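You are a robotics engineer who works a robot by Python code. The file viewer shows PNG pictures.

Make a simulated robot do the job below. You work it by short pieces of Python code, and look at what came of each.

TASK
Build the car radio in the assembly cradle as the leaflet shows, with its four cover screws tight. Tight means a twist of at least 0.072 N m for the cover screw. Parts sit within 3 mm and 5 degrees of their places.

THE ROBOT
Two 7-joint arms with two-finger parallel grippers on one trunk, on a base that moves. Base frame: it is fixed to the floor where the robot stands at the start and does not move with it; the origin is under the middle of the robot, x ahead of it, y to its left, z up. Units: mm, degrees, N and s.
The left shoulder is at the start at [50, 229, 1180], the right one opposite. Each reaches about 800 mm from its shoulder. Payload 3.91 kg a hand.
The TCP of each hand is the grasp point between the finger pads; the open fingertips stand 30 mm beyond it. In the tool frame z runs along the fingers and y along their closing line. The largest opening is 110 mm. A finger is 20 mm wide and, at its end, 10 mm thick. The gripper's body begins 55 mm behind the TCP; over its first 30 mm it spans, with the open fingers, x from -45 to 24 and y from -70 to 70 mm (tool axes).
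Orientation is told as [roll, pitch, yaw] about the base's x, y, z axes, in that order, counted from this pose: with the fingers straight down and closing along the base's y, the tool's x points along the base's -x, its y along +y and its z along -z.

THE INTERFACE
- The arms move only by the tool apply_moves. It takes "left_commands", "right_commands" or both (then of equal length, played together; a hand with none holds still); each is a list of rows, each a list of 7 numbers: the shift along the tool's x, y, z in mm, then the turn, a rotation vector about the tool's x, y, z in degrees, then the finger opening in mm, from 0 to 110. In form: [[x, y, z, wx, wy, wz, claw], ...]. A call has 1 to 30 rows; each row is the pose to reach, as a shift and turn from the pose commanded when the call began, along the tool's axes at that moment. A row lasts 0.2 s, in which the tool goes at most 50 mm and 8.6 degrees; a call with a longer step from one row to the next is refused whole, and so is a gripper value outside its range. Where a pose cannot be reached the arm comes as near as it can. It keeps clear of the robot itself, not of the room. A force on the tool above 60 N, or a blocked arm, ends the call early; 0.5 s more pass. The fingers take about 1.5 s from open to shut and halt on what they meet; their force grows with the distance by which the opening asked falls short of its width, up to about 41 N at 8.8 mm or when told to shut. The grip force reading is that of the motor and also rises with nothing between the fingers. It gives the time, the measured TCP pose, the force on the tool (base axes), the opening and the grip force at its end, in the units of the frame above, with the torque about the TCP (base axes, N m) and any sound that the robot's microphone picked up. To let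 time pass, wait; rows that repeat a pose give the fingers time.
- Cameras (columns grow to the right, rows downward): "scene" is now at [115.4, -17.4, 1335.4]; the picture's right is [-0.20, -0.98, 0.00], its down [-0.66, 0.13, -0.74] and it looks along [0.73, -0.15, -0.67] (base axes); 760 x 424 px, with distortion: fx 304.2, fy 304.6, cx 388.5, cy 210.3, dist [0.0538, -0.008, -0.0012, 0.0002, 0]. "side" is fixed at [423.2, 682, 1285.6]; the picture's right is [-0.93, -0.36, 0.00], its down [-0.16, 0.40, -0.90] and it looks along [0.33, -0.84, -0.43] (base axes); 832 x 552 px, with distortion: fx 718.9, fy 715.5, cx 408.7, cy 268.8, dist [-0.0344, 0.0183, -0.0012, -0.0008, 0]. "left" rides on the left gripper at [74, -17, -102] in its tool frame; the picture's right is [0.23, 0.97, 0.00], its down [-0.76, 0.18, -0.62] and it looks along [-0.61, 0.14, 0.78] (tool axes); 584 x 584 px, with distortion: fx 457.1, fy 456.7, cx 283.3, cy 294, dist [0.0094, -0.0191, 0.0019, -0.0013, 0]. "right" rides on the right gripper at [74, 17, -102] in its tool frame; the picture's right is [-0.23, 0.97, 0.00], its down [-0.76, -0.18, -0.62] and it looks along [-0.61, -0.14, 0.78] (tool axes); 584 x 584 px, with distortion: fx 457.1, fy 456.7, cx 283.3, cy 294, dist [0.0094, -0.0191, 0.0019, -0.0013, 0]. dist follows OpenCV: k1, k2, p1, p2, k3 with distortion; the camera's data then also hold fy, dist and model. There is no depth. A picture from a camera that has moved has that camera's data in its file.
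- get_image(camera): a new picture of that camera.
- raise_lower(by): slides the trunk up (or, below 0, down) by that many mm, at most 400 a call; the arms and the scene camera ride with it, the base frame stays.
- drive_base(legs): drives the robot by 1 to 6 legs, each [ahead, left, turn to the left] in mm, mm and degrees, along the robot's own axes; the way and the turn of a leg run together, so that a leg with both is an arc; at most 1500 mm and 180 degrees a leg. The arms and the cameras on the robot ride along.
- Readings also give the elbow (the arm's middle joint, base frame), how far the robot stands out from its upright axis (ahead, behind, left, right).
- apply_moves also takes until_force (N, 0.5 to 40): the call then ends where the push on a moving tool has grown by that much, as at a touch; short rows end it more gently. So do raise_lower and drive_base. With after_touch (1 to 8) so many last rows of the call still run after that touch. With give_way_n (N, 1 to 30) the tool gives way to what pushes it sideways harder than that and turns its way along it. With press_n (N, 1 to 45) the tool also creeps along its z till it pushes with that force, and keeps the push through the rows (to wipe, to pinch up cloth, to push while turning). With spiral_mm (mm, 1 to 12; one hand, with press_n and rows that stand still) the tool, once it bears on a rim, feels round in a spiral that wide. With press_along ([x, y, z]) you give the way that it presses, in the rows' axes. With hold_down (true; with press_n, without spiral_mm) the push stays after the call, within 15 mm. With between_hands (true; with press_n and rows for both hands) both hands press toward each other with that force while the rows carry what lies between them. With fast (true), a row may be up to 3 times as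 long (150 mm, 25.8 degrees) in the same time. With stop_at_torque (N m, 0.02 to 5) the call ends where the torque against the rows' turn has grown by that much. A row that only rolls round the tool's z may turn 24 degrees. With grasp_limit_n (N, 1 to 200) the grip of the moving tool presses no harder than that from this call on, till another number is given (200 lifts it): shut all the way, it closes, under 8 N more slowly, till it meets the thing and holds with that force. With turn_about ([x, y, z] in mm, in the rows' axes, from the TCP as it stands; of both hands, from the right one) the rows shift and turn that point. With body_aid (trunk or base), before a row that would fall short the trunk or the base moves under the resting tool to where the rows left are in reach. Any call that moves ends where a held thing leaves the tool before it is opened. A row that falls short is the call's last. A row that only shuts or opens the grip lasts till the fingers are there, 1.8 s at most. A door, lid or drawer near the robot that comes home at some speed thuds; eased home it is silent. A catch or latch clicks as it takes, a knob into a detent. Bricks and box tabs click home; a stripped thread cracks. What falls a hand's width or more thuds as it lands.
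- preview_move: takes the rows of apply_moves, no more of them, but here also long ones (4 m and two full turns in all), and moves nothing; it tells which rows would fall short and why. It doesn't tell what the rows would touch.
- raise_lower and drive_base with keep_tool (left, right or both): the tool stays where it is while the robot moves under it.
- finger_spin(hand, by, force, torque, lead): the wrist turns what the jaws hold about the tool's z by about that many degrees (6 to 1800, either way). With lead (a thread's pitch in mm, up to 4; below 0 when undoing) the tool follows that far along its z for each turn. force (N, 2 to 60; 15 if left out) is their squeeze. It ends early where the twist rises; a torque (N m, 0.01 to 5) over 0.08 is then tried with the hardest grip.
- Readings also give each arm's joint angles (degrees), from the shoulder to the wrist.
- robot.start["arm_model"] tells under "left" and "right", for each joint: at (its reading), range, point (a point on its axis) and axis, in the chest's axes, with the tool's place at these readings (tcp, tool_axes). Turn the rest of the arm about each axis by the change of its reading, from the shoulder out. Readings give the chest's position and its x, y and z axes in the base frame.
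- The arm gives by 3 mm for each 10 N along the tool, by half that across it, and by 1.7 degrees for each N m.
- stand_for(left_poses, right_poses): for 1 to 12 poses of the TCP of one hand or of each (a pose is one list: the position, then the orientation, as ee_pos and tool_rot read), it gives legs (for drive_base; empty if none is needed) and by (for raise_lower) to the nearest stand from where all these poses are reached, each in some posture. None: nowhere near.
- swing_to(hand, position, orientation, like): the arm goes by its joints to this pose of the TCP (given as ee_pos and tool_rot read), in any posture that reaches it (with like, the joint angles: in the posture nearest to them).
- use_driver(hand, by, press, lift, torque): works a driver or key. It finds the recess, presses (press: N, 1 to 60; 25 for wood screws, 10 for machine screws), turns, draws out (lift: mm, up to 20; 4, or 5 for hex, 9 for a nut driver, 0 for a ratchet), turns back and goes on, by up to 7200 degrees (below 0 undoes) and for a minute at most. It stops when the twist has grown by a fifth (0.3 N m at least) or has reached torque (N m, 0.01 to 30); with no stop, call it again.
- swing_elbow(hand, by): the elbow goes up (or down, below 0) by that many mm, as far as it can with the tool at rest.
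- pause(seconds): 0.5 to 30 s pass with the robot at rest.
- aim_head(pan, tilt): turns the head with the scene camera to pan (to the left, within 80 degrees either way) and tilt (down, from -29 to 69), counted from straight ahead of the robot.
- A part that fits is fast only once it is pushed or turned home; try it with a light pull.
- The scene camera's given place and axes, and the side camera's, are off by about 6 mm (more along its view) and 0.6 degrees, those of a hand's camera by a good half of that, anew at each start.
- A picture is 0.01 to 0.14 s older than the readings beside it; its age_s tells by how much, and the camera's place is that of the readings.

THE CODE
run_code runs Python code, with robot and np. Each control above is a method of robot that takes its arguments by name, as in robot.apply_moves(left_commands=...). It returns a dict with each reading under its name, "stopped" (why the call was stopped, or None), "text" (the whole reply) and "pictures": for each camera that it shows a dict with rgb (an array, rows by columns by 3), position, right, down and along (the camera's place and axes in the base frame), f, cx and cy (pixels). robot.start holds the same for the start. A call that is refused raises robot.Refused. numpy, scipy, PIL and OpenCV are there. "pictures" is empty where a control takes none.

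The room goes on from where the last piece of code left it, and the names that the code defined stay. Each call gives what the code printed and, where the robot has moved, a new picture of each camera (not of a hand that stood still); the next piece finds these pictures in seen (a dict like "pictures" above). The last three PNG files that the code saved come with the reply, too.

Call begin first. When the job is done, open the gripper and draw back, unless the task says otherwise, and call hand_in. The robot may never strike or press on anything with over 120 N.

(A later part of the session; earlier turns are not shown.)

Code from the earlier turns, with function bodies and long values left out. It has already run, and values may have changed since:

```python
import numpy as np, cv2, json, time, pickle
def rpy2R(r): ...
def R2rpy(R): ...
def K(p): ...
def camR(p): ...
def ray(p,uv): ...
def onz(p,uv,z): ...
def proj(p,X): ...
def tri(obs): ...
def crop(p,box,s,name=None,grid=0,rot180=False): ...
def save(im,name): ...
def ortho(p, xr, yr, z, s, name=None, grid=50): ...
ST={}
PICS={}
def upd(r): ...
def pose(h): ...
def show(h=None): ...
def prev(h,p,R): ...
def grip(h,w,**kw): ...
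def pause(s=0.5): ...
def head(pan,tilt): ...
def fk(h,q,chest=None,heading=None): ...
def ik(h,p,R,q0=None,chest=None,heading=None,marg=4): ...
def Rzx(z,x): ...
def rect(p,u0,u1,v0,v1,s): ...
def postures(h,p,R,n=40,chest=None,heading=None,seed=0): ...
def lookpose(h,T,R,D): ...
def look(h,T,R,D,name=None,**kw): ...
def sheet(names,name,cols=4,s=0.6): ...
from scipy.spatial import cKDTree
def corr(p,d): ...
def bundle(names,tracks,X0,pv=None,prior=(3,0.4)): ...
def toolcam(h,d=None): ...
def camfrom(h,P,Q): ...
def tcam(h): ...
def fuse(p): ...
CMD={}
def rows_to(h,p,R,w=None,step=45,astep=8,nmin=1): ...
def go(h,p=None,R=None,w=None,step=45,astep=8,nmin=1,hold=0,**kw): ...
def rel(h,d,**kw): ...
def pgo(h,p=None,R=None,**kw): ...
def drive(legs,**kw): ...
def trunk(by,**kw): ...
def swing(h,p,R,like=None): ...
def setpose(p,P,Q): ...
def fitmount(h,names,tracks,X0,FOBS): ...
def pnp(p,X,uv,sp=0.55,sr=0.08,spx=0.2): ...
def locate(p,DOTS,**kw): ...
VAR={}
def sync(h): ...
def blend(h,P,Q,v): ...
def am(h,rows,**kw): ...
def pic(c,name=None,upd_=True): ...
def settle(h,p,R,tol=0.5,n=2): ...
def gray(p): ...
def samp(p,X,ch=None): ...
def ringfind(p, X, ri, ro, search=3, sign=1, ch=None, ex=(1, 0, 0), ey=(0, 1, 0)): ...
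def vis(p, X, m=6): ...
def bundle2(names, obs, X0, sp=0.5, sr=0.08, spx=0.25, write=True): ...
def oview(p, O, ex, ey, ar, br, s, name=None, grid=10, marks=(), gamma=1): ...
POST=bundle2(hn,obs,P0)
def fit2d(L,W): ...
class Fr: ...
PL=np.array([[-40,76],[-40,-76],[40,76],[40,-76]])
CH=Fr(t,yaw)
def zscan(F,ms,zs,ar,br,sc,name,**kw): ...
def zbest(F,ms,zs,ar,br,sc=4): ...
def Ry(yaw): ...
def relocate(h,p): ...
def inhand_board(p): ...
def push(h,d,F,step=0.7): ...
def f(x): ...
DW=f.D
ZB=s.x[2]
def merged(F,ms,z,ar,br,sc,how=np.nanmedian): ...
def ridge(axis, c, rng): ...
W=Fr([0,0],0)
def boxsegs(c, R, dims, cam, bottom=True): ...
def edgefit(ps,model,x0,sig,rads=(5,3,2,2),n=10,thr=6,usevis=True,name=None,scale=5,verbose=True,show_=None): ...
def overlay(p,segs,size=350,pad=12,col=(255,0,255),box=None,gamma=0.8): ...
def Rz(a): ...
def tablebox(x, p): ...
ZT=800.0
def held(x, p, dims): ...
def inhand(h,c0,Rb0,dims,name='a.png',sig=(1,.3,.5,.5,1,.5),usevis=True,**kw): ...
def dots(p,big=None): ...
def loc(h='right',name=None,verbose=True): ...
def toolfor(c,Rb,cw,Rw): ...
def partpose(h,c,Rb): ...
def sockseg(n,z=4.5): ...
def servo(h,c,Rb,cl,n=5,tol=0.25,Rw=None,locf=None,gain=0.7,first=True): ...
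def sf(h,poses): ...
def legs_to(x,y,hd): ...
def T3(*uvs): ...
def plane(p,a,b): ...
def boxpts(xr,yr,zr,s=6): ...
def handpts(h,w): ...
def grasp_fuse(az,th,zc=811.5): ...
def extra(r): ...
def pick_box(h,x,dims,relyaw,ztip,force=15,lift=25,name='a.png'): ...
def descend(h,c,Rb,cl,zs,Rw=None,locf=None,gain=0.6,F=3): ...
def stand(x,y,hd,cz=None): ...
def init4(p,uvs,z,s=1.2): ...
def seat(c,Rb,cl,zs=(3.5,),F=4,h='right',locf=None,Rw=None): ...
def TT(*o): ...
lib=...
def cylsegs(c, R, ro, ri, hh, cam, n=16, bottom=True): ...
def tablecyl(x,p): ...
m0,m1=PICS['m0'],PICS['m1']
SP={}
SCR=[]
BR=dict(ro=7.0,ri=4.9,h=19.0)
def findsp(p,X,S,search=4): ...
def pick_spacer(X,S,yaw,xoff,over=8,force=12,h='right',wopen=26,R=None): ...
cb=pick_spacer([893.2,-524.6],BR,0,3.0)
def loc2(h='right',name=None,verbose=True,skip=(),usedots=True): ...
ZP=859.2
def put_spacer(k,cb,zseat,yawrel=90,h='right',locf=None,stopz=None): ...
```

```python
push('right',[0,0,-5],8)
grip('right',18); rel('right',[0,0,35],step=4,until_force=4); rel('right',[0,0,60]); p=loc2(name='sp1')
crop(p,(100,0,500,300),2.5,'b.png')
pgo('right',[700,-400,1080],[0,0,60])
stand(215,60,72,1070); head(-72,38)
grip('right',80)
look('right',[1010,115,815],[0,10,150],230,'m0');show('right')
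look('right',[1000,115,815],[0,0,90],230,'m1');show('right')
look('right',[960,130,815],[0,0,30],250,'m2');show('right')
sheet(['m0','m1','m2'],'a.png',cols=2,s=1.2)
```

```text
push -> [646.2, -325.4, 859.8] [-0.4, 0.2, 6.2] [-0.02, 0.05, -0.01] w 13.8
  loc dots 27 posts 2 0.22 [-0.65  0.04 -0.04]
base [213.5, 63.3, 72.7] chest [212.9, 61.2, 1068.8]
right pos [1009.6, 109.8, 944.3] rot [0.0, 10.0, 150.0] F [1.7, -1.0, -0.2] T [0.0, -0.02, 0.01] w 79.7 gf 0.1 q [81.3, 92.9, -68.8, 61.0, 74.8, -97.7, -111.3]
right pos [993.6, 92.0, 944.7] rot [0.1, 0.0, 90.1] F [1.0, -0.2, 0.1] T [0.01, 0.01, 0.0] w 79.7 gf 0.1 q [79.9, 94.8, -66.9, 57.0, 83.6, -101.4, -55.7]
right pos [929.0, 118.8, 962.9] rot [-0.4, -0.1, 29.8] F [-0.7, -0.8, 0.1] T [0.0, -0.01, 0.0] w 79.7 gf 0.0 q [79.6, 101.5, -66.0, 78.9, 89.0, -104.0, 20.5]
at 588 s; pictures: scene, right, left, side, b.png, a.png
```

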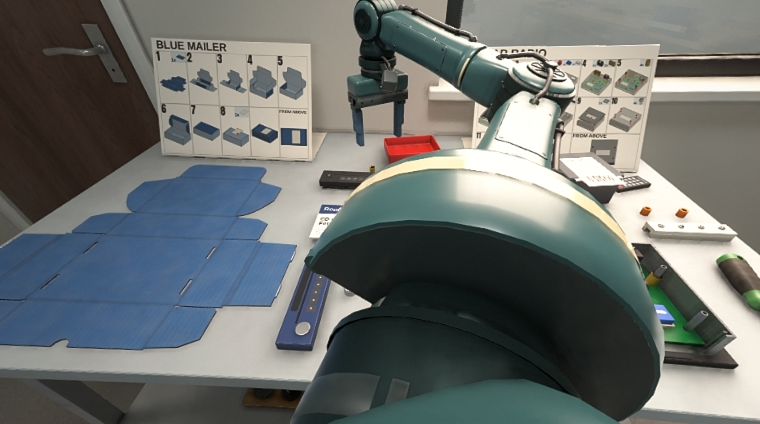

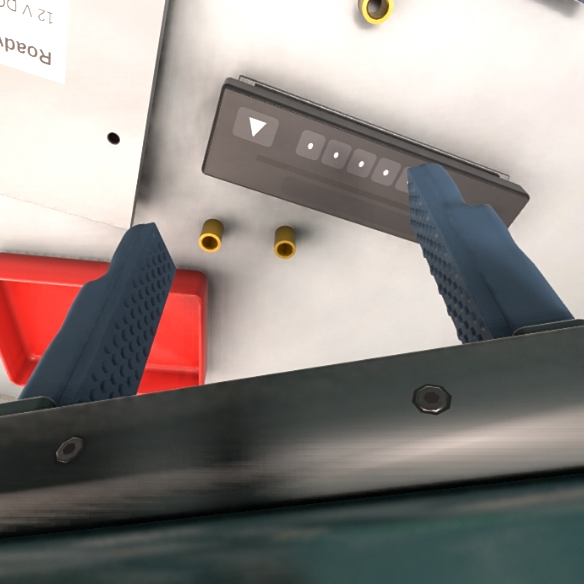

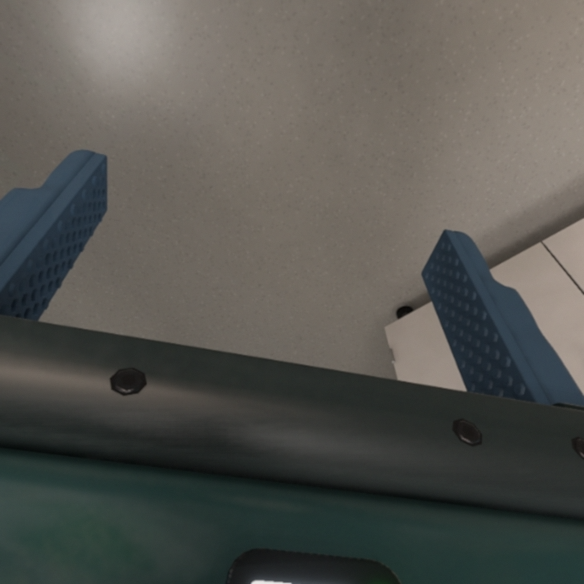

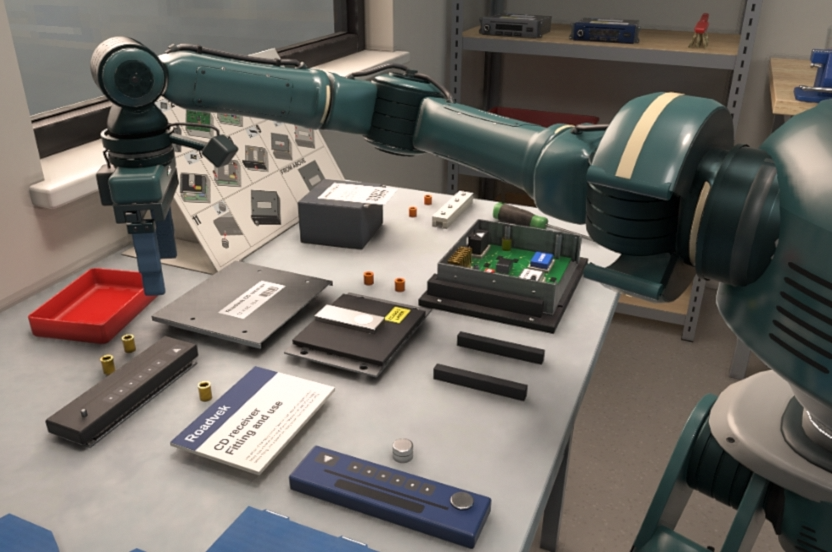

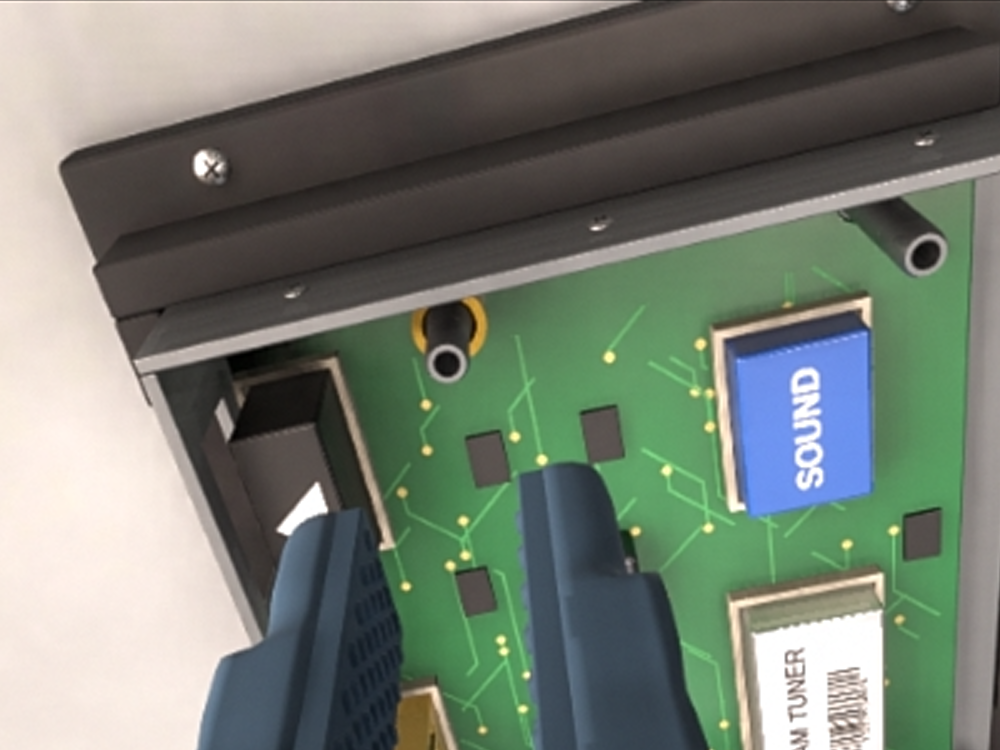

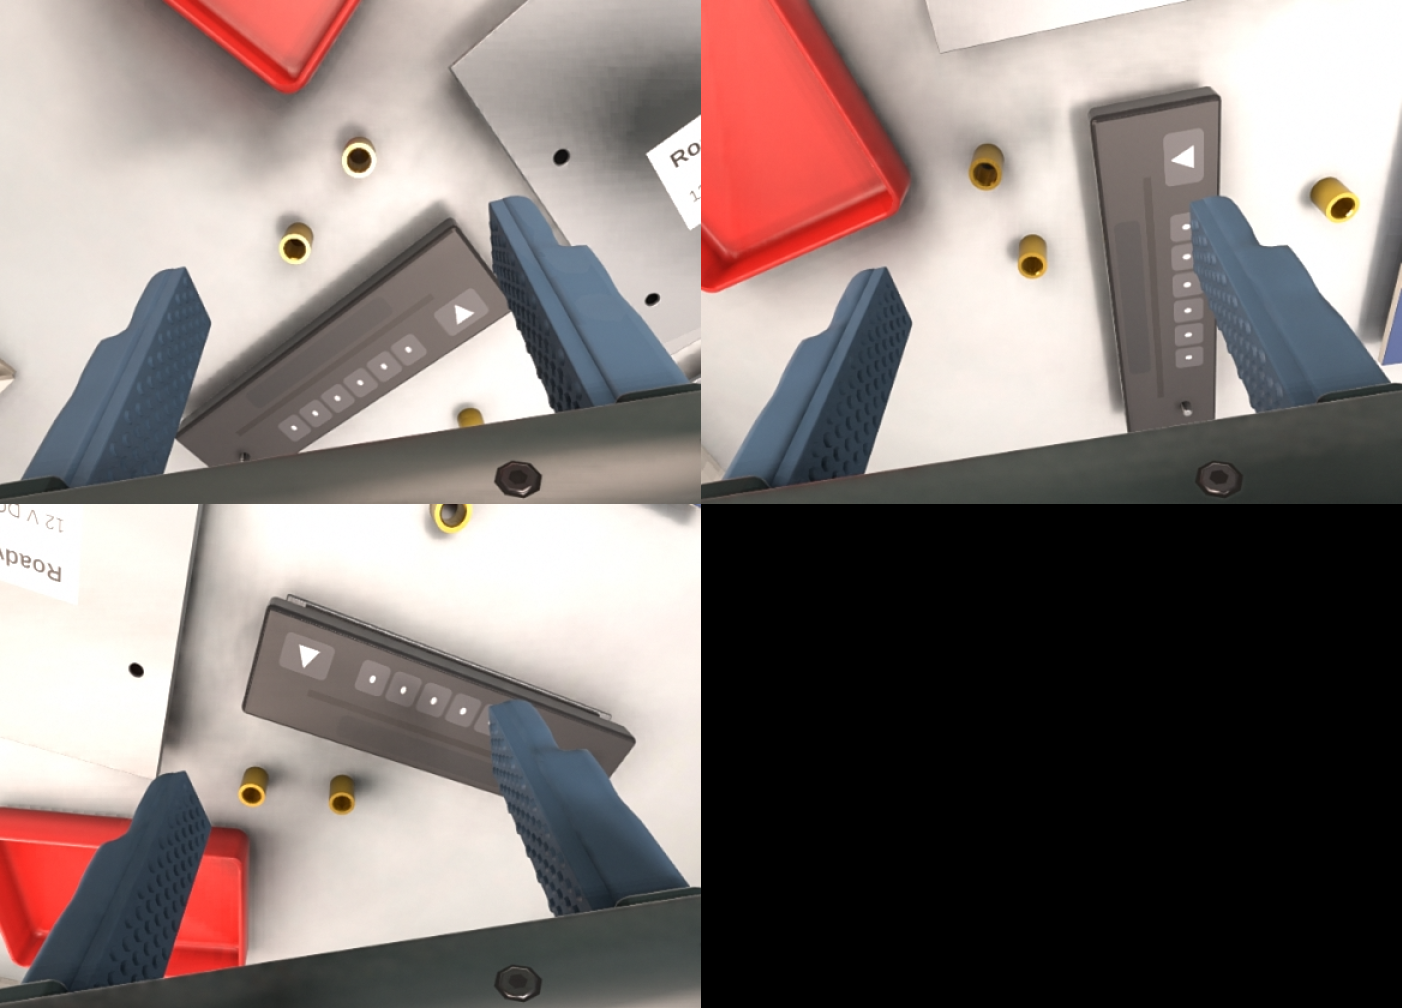

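```python
m0,m1,m2=[PICS[m] for m in('m0','m1','m2')]
for n in range(3): PICS['face%d'%n]=PICS['m%d'%n]
A,e=TT((m0,(359,159)),(m1,(287,173)),(m2,(252,290)));print(A,e)
B,e=TT((m0,(294,249)),(m1,(332,265)),(m2,(342,299)));print(B,e)
C,e=TT((m1,(642,206)),(m2,(452,12)));print(C,e)
print('face',TT((m0,(459,222)),(m1,(392,121)),(m2,(243,207))),'tray',TT((m0,(292,93)),(m1,(197,207)),(m2,(247,330))))
def to_work(yaw=60):
    P,Q=CMD['right']; rel('right',[0,0,60],step=20); pgo('right',[830,150,980],Ry(yaw+30),step=35)
    stand(185,-115,22,1180); head(-22,38)
def to_far():
    pgo('right',[700,-400,1080],[0,0,-10]); stand(215,60,72,1070); head(-72,38)
cb=pick_spacer(A,BR,0,3.0,wopen=24); print(cb)
to_work()
print(put_spacer(1,cb,ZB))
```

```text
[1018.8    96.39  818.09] [1.2, 1.5, 0.8]
[1010.07  143.56  818.76] [0.2, 0.6, 0.4]
[871.81 145.09 820.22] [1.7, 1.9]
face (array([971.76,  82.93, 824.14]), [4.0, 2.1, 2.1]) tray (array([1057.58,  100.96,  810.38]), [3.8, 12.0, 6.9])
w 12.9 gf 10.2 ztool 21.98154205945457
top in tool [ 2.67  0.24 21.98] 44.90700912475586
[ 2.67  0.12 40.98]
base [183.8, -119.9, 22.6] chest [184.3, -118.4, 1181.4]
  z 52.35119023912375 part [-0.67 -0.01 53.68] [ 0.21 -0.12  0.09] [-0.3, -0.4, 0.1]
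  z 46.35119023912375 part [-0.75  0.13 45.73] [ 0.23 -0.09  0.05] [0.4, -0.4, -0.3]
  z 42.35119023912375 part [-0.26  0.09 42.95] [ 0.2  -0.04 -0.01] [0.8, -0.1, -1.0]
  z 39.85119023912375 part [-0.37 -0.04 40.77] [ 0.17 -0.04 -0.05] [0.4, -0.8, 0.3]
  z 36.35119023912375 part [-0.26 -0.17 35.89] [ 0.17 -0.06 -0.  ] [-0.5, 0.8, -0.7]
  z 32.35119023912375 part [-0.07 -0.22 32.38] [ 0.28 -0.15  0.03] [0.3, 3.3, 0.3]
  z 26.351190239123753 part [ 0.1  -0.29 26.56] [ 0.19 -0.1   0.02] [0.7, 1.4, -0.3]
  z 18.351190239123753 part [ 0.01 -0.26 18.34] [ 0.19 -0.12  0.05] [0.3, -0.1, -0.3]
  z 10.351190239123753 part [-0.05 -0.27 10.45] [ 0.18 -0.12  0.04] [0.1, 0.3, -0.5]
  z 3.5 part [-0.58 -0.    3.65] [ 0.19 -0.15  0.07] [0.1, 0.0, 0.4]
  >> stopped in row 9 (right hand): force stop
   push -> [567.0, -324.5, 861.5] [0.1, 0.8, 0.9] [-0.04, 0.0, 0.02] w 12.7
[-0.26 -0.28 -0.68]
False
at 629 s; pictures: scene, right, left, side, a.png, b.png
```

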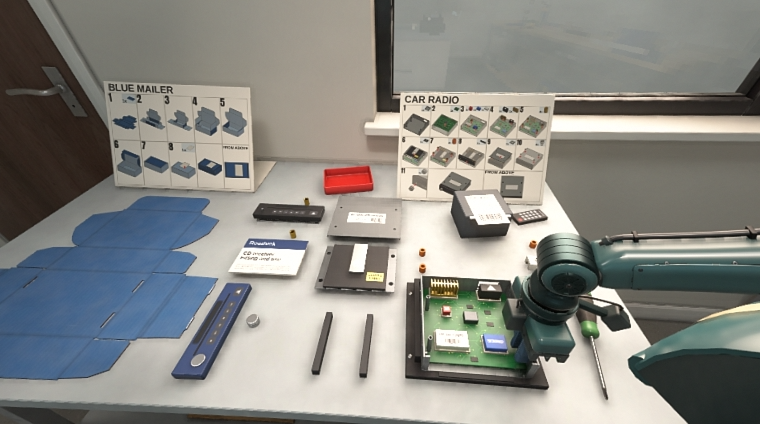

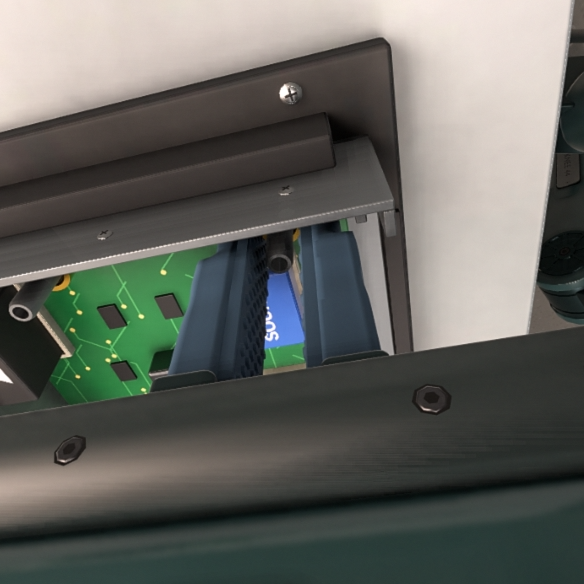

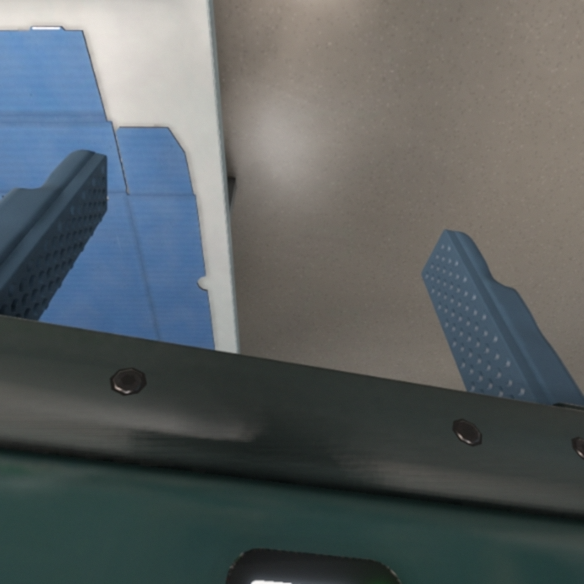

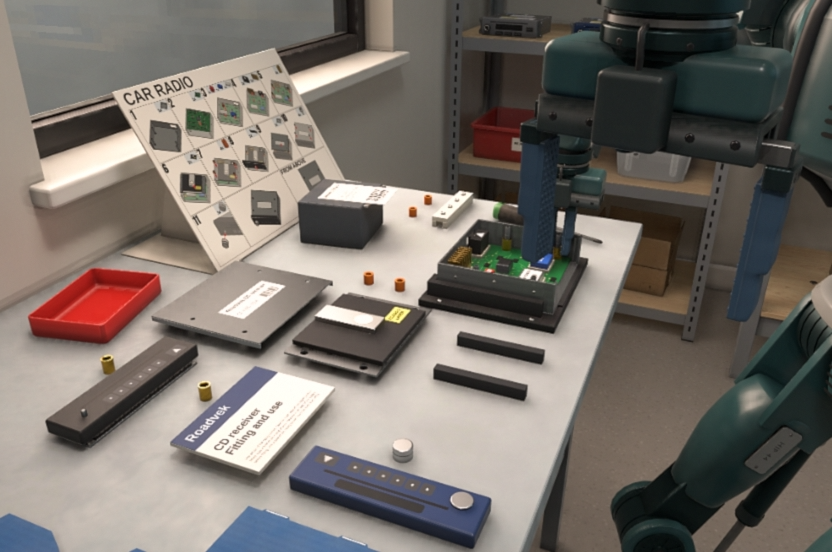

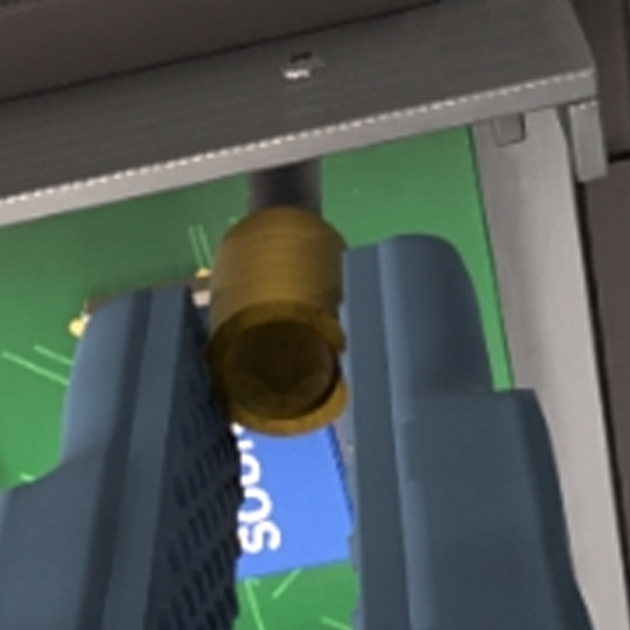

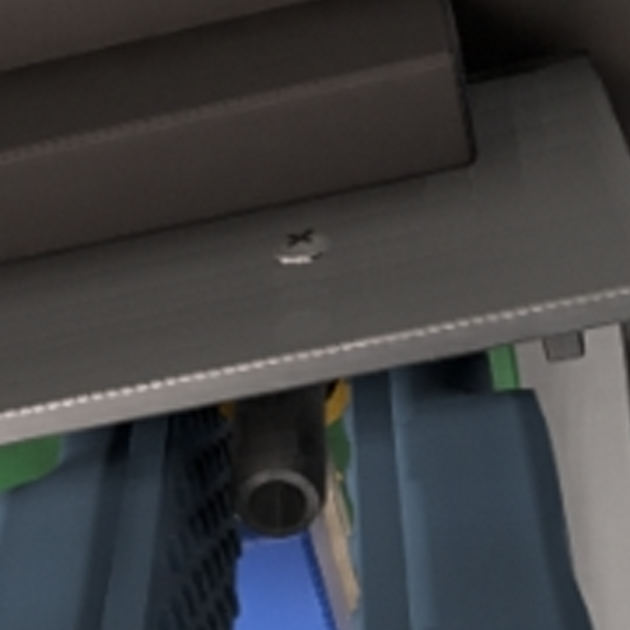

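```python
grip('right',17); rel('right',[0,0,35],step=4,until_force=4); rel('right',[0,0,60]); p=loc2(name='sp2')
crop(p,(100,0,500,300),2.5,'c.png')
to_far()
pgo('right',[950,140,930],Ry(0))
cb=pick_spacer(B,BR,0,-3.5,wopen=24); print(cb)
to_work()
print(put_spacer(2,cb,ZB))
```

```text
loc dots 19 posts 2 0.15 [-0.33 -0.14  0.2 ]
base [213.6, 54.4, 72.5] chest [216.4, 56.5, 1070.5]
w 13.3 gf 10.3 ztool 21.587157457556827
top in tool [-3.39  0.15 21.59] 62.22831726074219
[-3.39  0.08 40.59]
base [185.3, -117.5, 21.7] chest [186.1, -115.8, 1181.4]
  z 52.35119023912375 part [ 1.55 -0.16 53.61] [-0.11  0.15  0.06] [0.1, 0.1, -0.2]
  z 46.35119023912375 part [ 0.34  0.04 46.73] [-0.07  0.15  0.06] [0.6, -0.6, -0.3]
  z 42.35119023912375 part [-0.51  0.04 42.67] [-0.07  0.17  0.07] [0.2, 0.4, 0.1]
  z 39.85119023912375 part [ 0.14  0.17 39.88] [-0.07  0.19  0.07] [-0.1, -1.3, -0.4]
  z 36.35119023912375 part [ 0.13  0.03 36.12] [-0.06  0.2   0.05] [-0.2, -0.2, -0.7]
  z 32.35119023912375 part [ 0.11  0.18 32.52] [-0.05  0.16  0.04] [-0.7, -0.7, -0.7]
  z 26.351190239123753 part [ 0.17  0.23 26.17] [-0.06  0.16  0.05] [0.1, -0.4, 0.7]
  z 18.351190239123753 part [-0.06 -0.43 18.78] [-0.04  0.15  0.05] [-0.2, 0.9, 0.6]
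  z 10.351190239123753 part [-0.46 -0.14 10.38] [-0.04  0.14  0.06] [1.2, 0.0, -0.1]
  z 3.5 part [ 0.02 -0.25  2.89] [-0.06  0.16  0.04] [0.1, 0.1, 0.5]
  >> stopped in row 10 (right hand): force stop
   push -> [652.7, -181.3, 860.7] [-0.2, -0.4, 0.2] [0.02, 0.02, -0.01] w 13.3
[ 0.09 -0.25 -0.78]
False
at 683 s; pictures: scene, right, left, side, c.png, a.png, b.png
```

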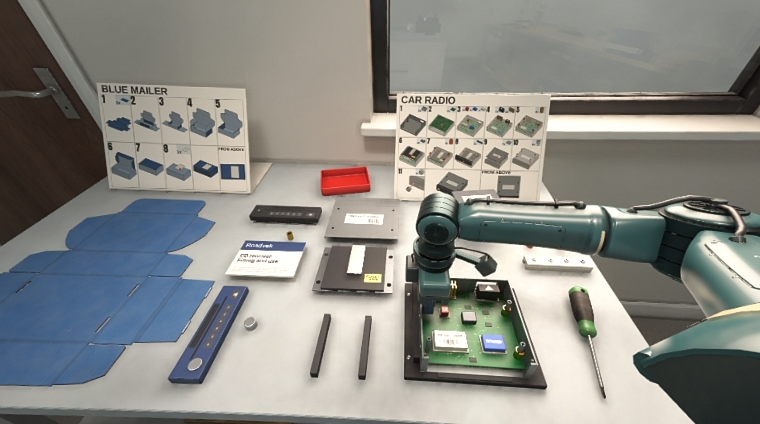

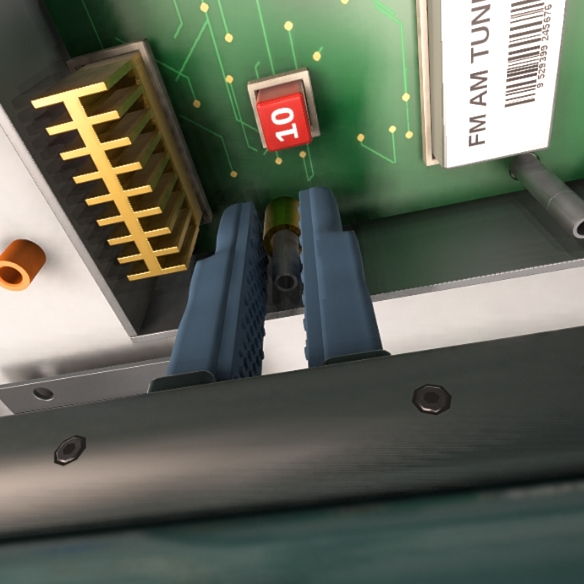

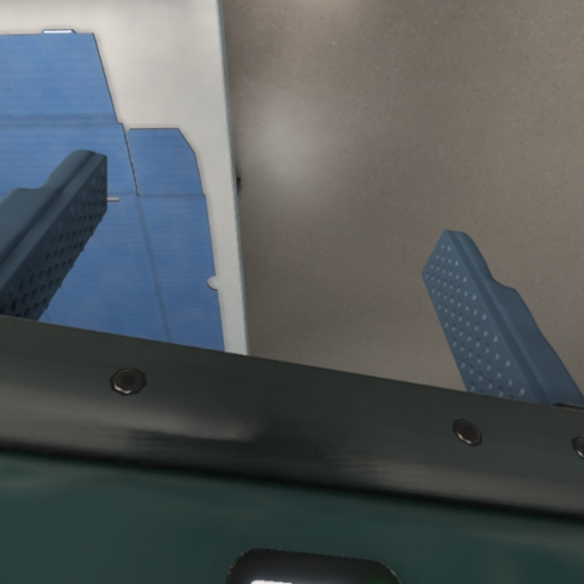

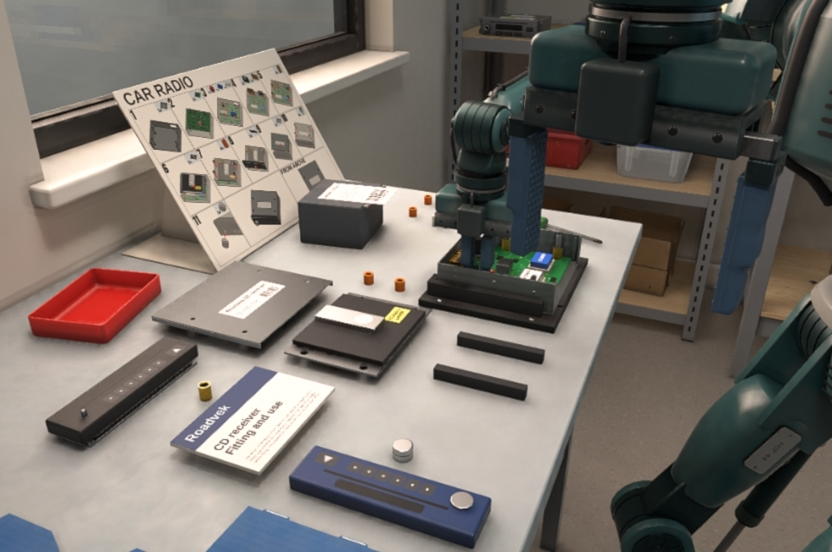

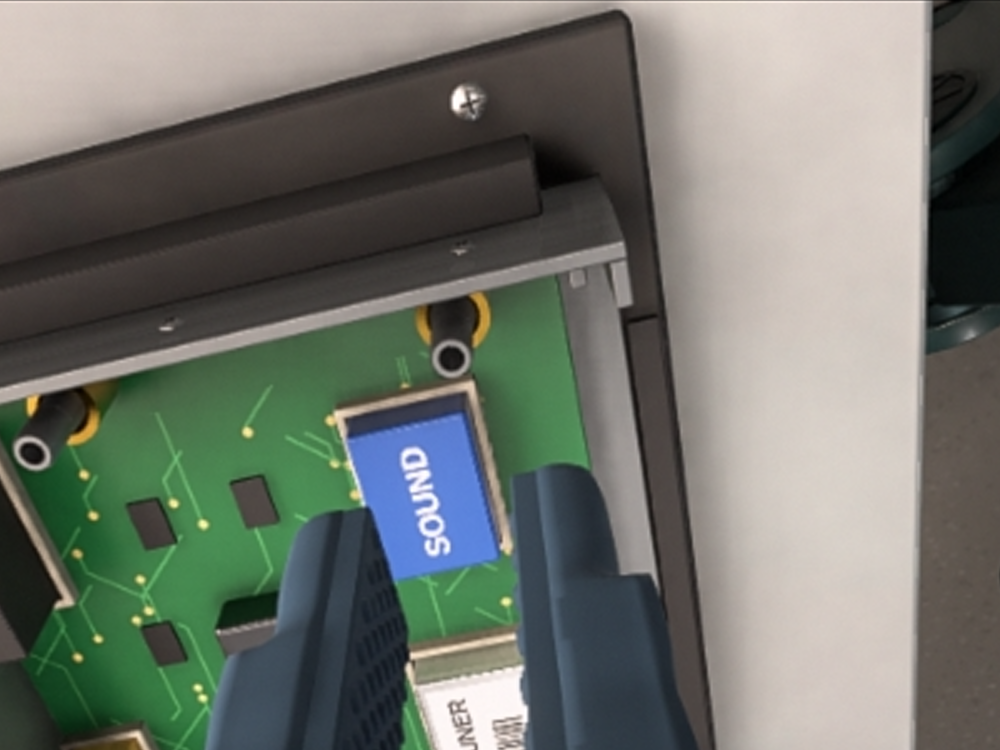

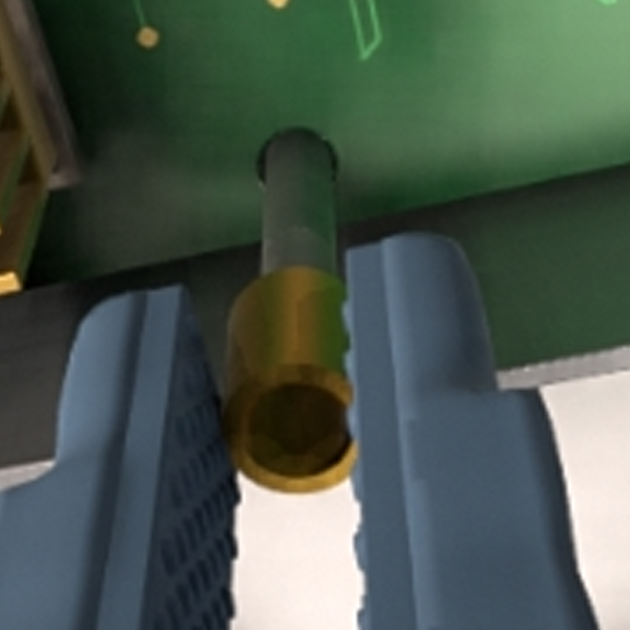

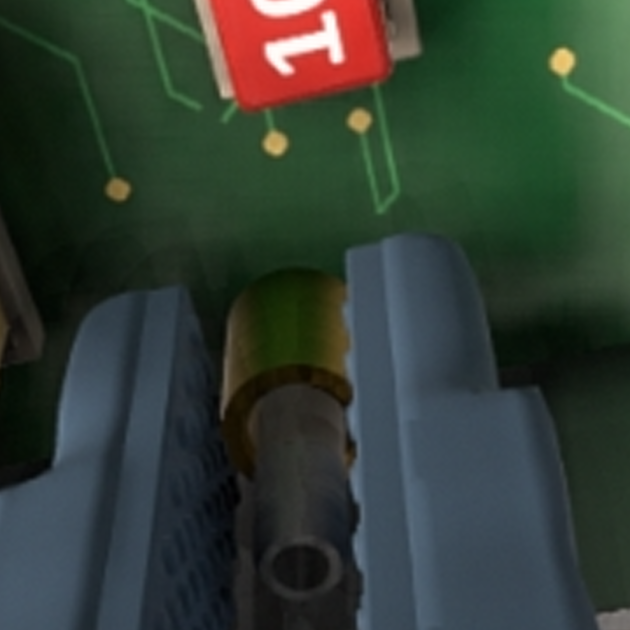

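```python
grip('right',17.5); rel('right',[0,0,35],step=4,until_force=4); rel('right',[0,0,60])
pgo('right',[700,-400,1080],[0,0,60]); stand(210,60,55,1100); head(-55,38); grip('right',80)
look('right',[865,145,815],[0,0,90],200,'m0');look('right',[865,145,815],[0,0,170],200,'m1');show('right')
sheet(['m0','m1'],'a.png',cols=2,s=1.2)
zscan(W,['m0','m1'],[818],(820,900),(100,190),7,'b.png')
```

```text
base [210.3, 61.8, 54.7] chest [210.3, 60.4, 1098.7]
right pos [875.5, 141.3, 912.9] rot [-0.1, -0.1, 169.7] F [-0.8, 1.0, -0.4] T [-0.05, -0.02, 0.0] w 79.9 gf 0.0 q [69.1, 73.3, -62.6, 83.4, 83.4, -96.4, -106.8]
at 702 s; pictures: scene, right, left, side, a.png, b.png
```

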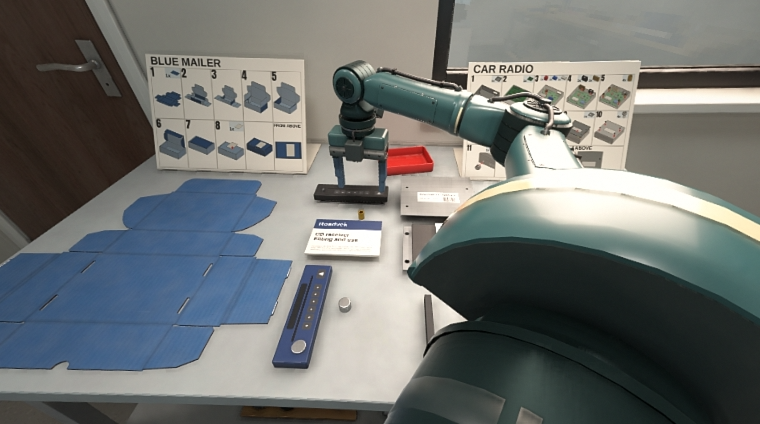

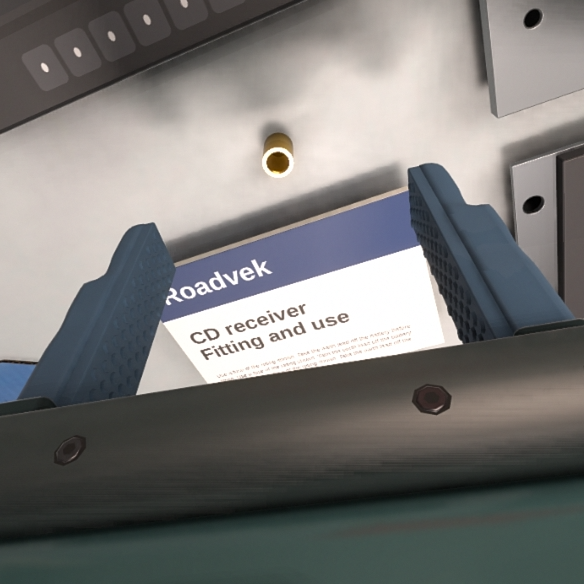

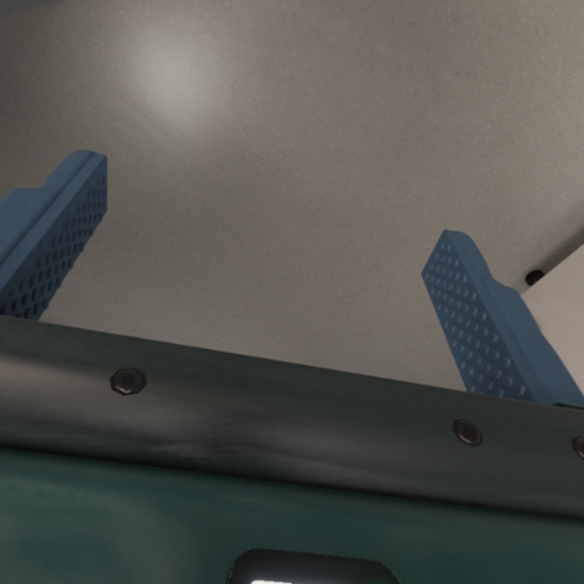

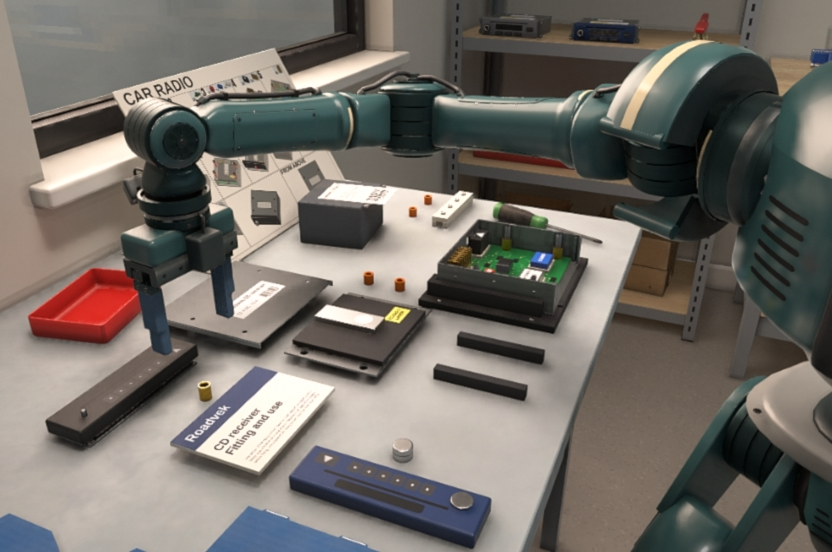

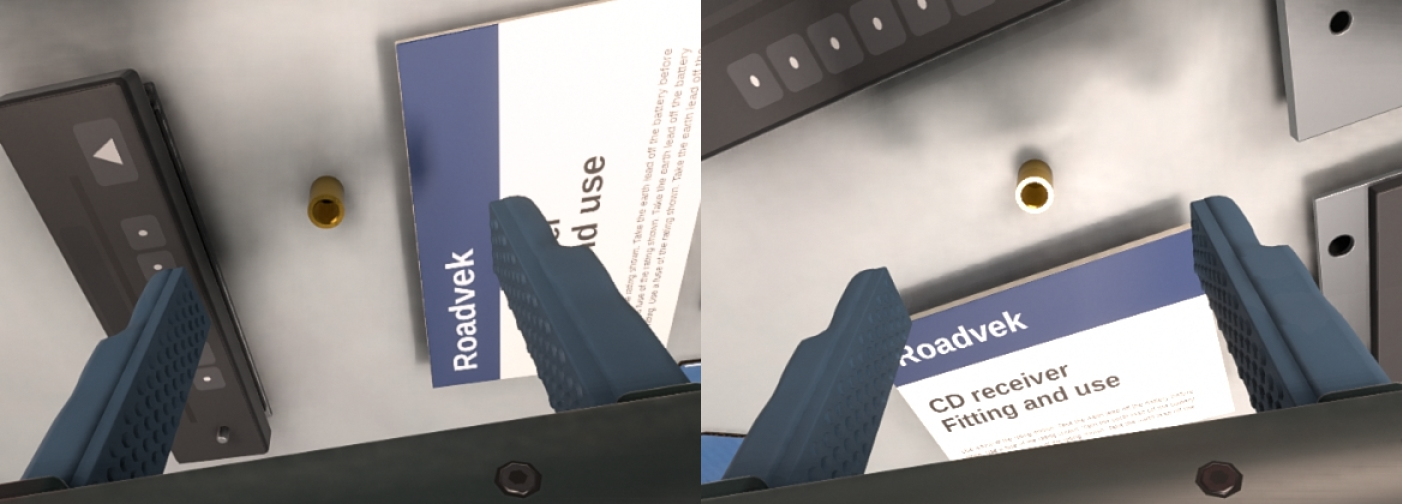

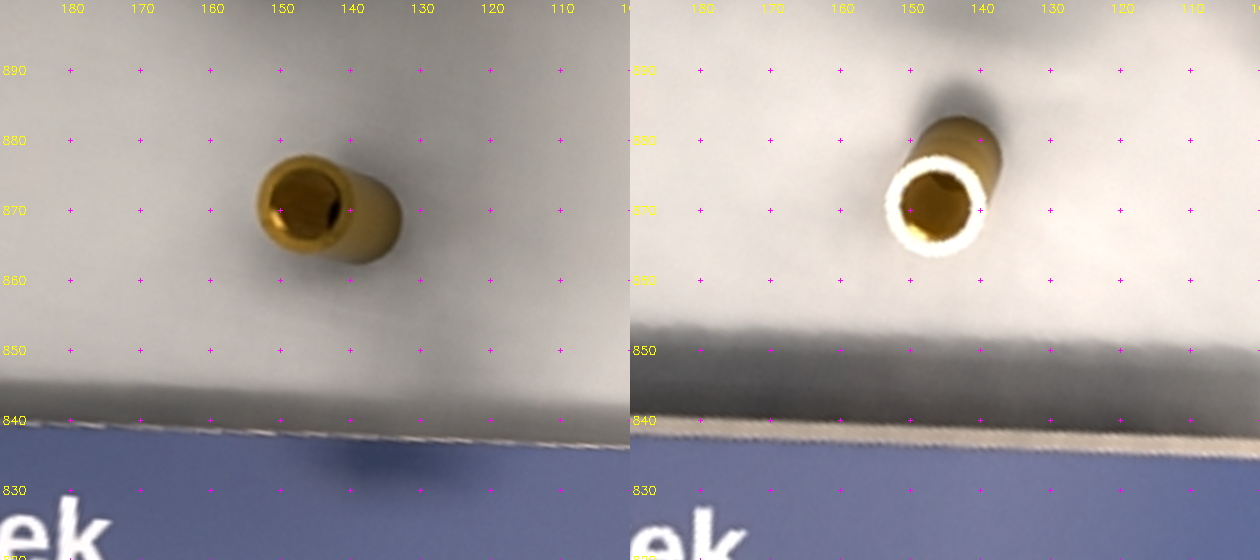

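```python
BR['h']=18.3
pgo('right',[871,146,900],Ry(90))
cb=pick_spacer([870.8,146.3],BR,90,-3.0,over=6,wopen=24); print(cb)
rel('right',[0,0,60],step=20); pgo('right',[780,60,980],Ry(100),step=35)
stand(185,-115,22,1180); head(-22,38)
tipabove=cb[2]-30; stopz=max(2.5,15.7-tipabove); print(tipabove,stopz)
ok=put_spacer(0,cb,ZB,stopz=3.5); print(ok)
```

```text
w 13.5 gf 8.4 ztool 24.31269775827684
top in tool [-7.05 -1.05 24.31] 33.87409591674805
[-7.05 -0.53 42.61]
base [186.7, -112.2, 21.5] chest [187.4, -114.7, 1177.8]
12.612697758276838 3.0873022417231617
  z 52.35119023912375 part [ 0.39  0.53 51.39] [-0.02 -0.07 -0.17] [0.2, -0.3, 0.0]
  z 46.35119023912375 part [-0.82  0.11 46.59] [-0.01 -0.05 -0.18] [0.9, -0.7, 0.4]
  z 42.35119023912375 part [ 0.17  0.04 42.04] [-0.01 -0.06 -0.19] [-0.7, -0.8, 0.8]
  z 39.85119023912375 part [ 0.31  0.14 39.42] [ 0.01 -0.06 -0.19] [-0.1, 0.0, 0.4]
  z 36.35119023912375 part [ 0.81  0.45 37.21] [ 0.05 -0.07 -0.17] [0.5, 0.3, 0.6]
  z 32.35119023912375 part [-0.17 -0.86 32.66] [ 0.03 -0.05 -0.21] [0.8, 0.5, -0.2]
  z 26.351190239123753 part [ 0.06  0.25 26.23] [-0.01 -0.09 -0.22] [0.5, -1.1, 0.4]
  >> stopped in row 3 (right hand): force stop
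  z 18.351190239123753 part [ 0.32  0.84 22.93] [ 0.01 -0.06 -0.22] [0.6, 0.2, -0.6]
False
at 736 s; pictures: scene, right, left, side, a.png
```

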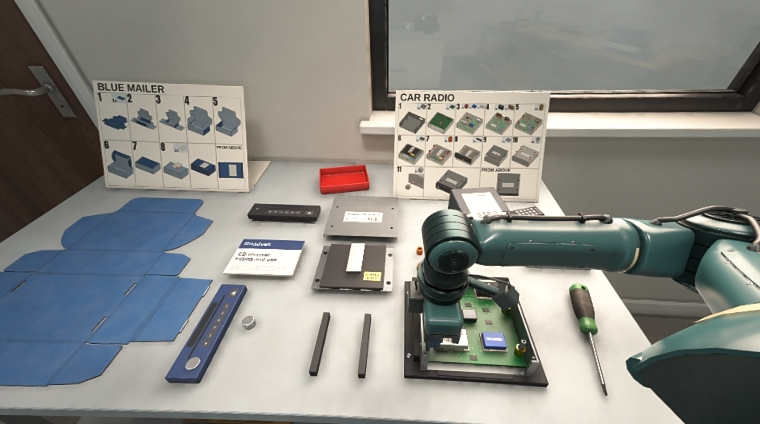

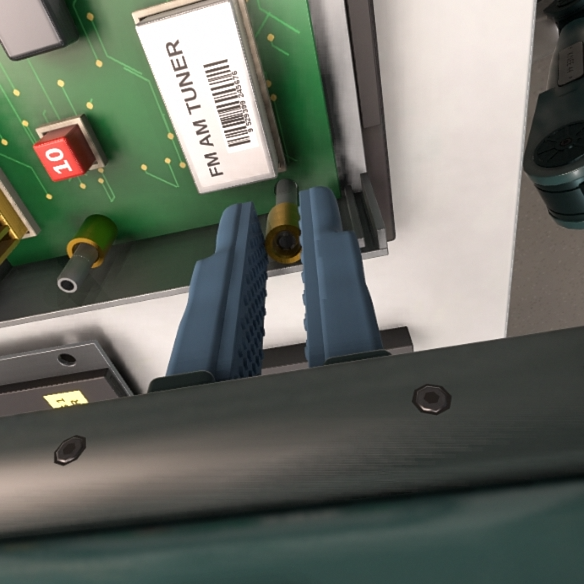

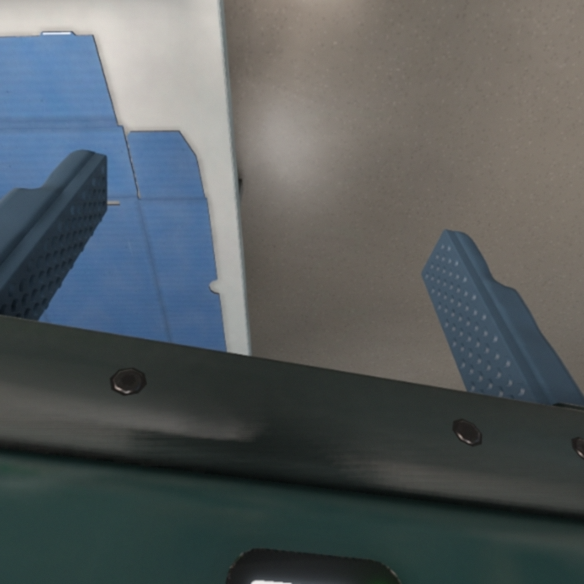

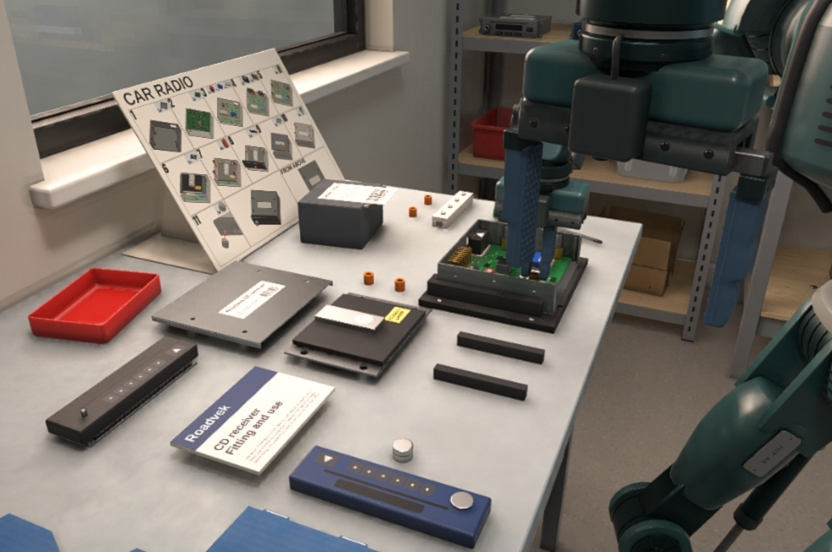

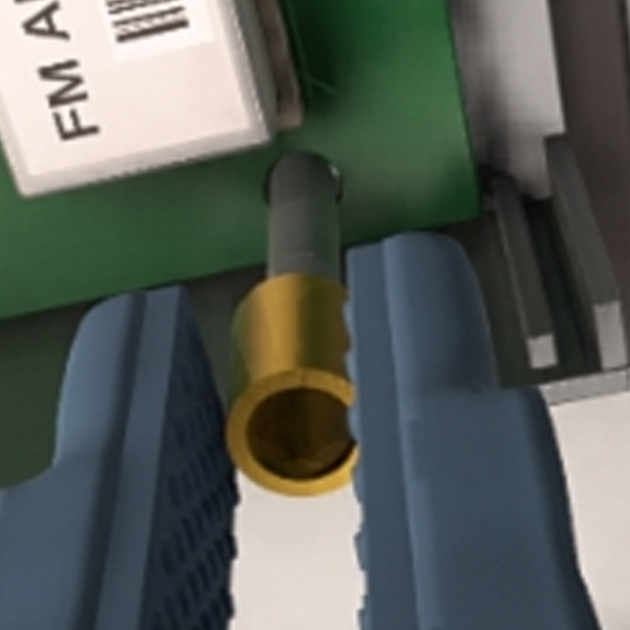

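```python
t=tcam('right'); Y=onz(t,(200+300/3.5-0.5,120+433/3.5-0.5),24.3); print(Y)
cb=np.array([Y[0],0,42.6]); Rb=Ry(90).T; cl=np.array([*PL[0],ZB]); lf=lambda h,verbose=False: loc2(h,verbose=verbose,skip=(0,))
lf('right'); print(partpose('right',cb,Rb)[0]-cl)
q,r=descend('right',cb,Rb,cl,[22,18,12,7,3.5],locf=lf,gain=0.8)
save(crop(q,(200,120,380,300),3.5),'a.png')
```

```text
[-5.2  -0.23 24.3 ]
[-0.19 -0.99 22.98]
  z 22 part [-0.09 -0.95 22.22] [ 0.   -0.03 -0.22] [-0.6, 0.9, 0.2]
  z 18 part [-0.14 -0.22 18.63] [-0.03 -0.04 -0.22] [-0.6, -0.7, 0.5]
  z 12 part [-0.42  0.43 11.18] [-0.05 -0.03 -0.21] [0.2, -0.2, 0.2]
  z 7 part [-0.37  0.5   6.82] [-0.01  0.   -0.2 ] [0.9, -0.4, 0.6]
  z 3.5 part [-0.17 -0.23  4.38] [ 0.06 -0.01 -0.2 ] [0.2, 1.6, -0.6]
at 741 s; pictures: scene, right, side, a.png
```

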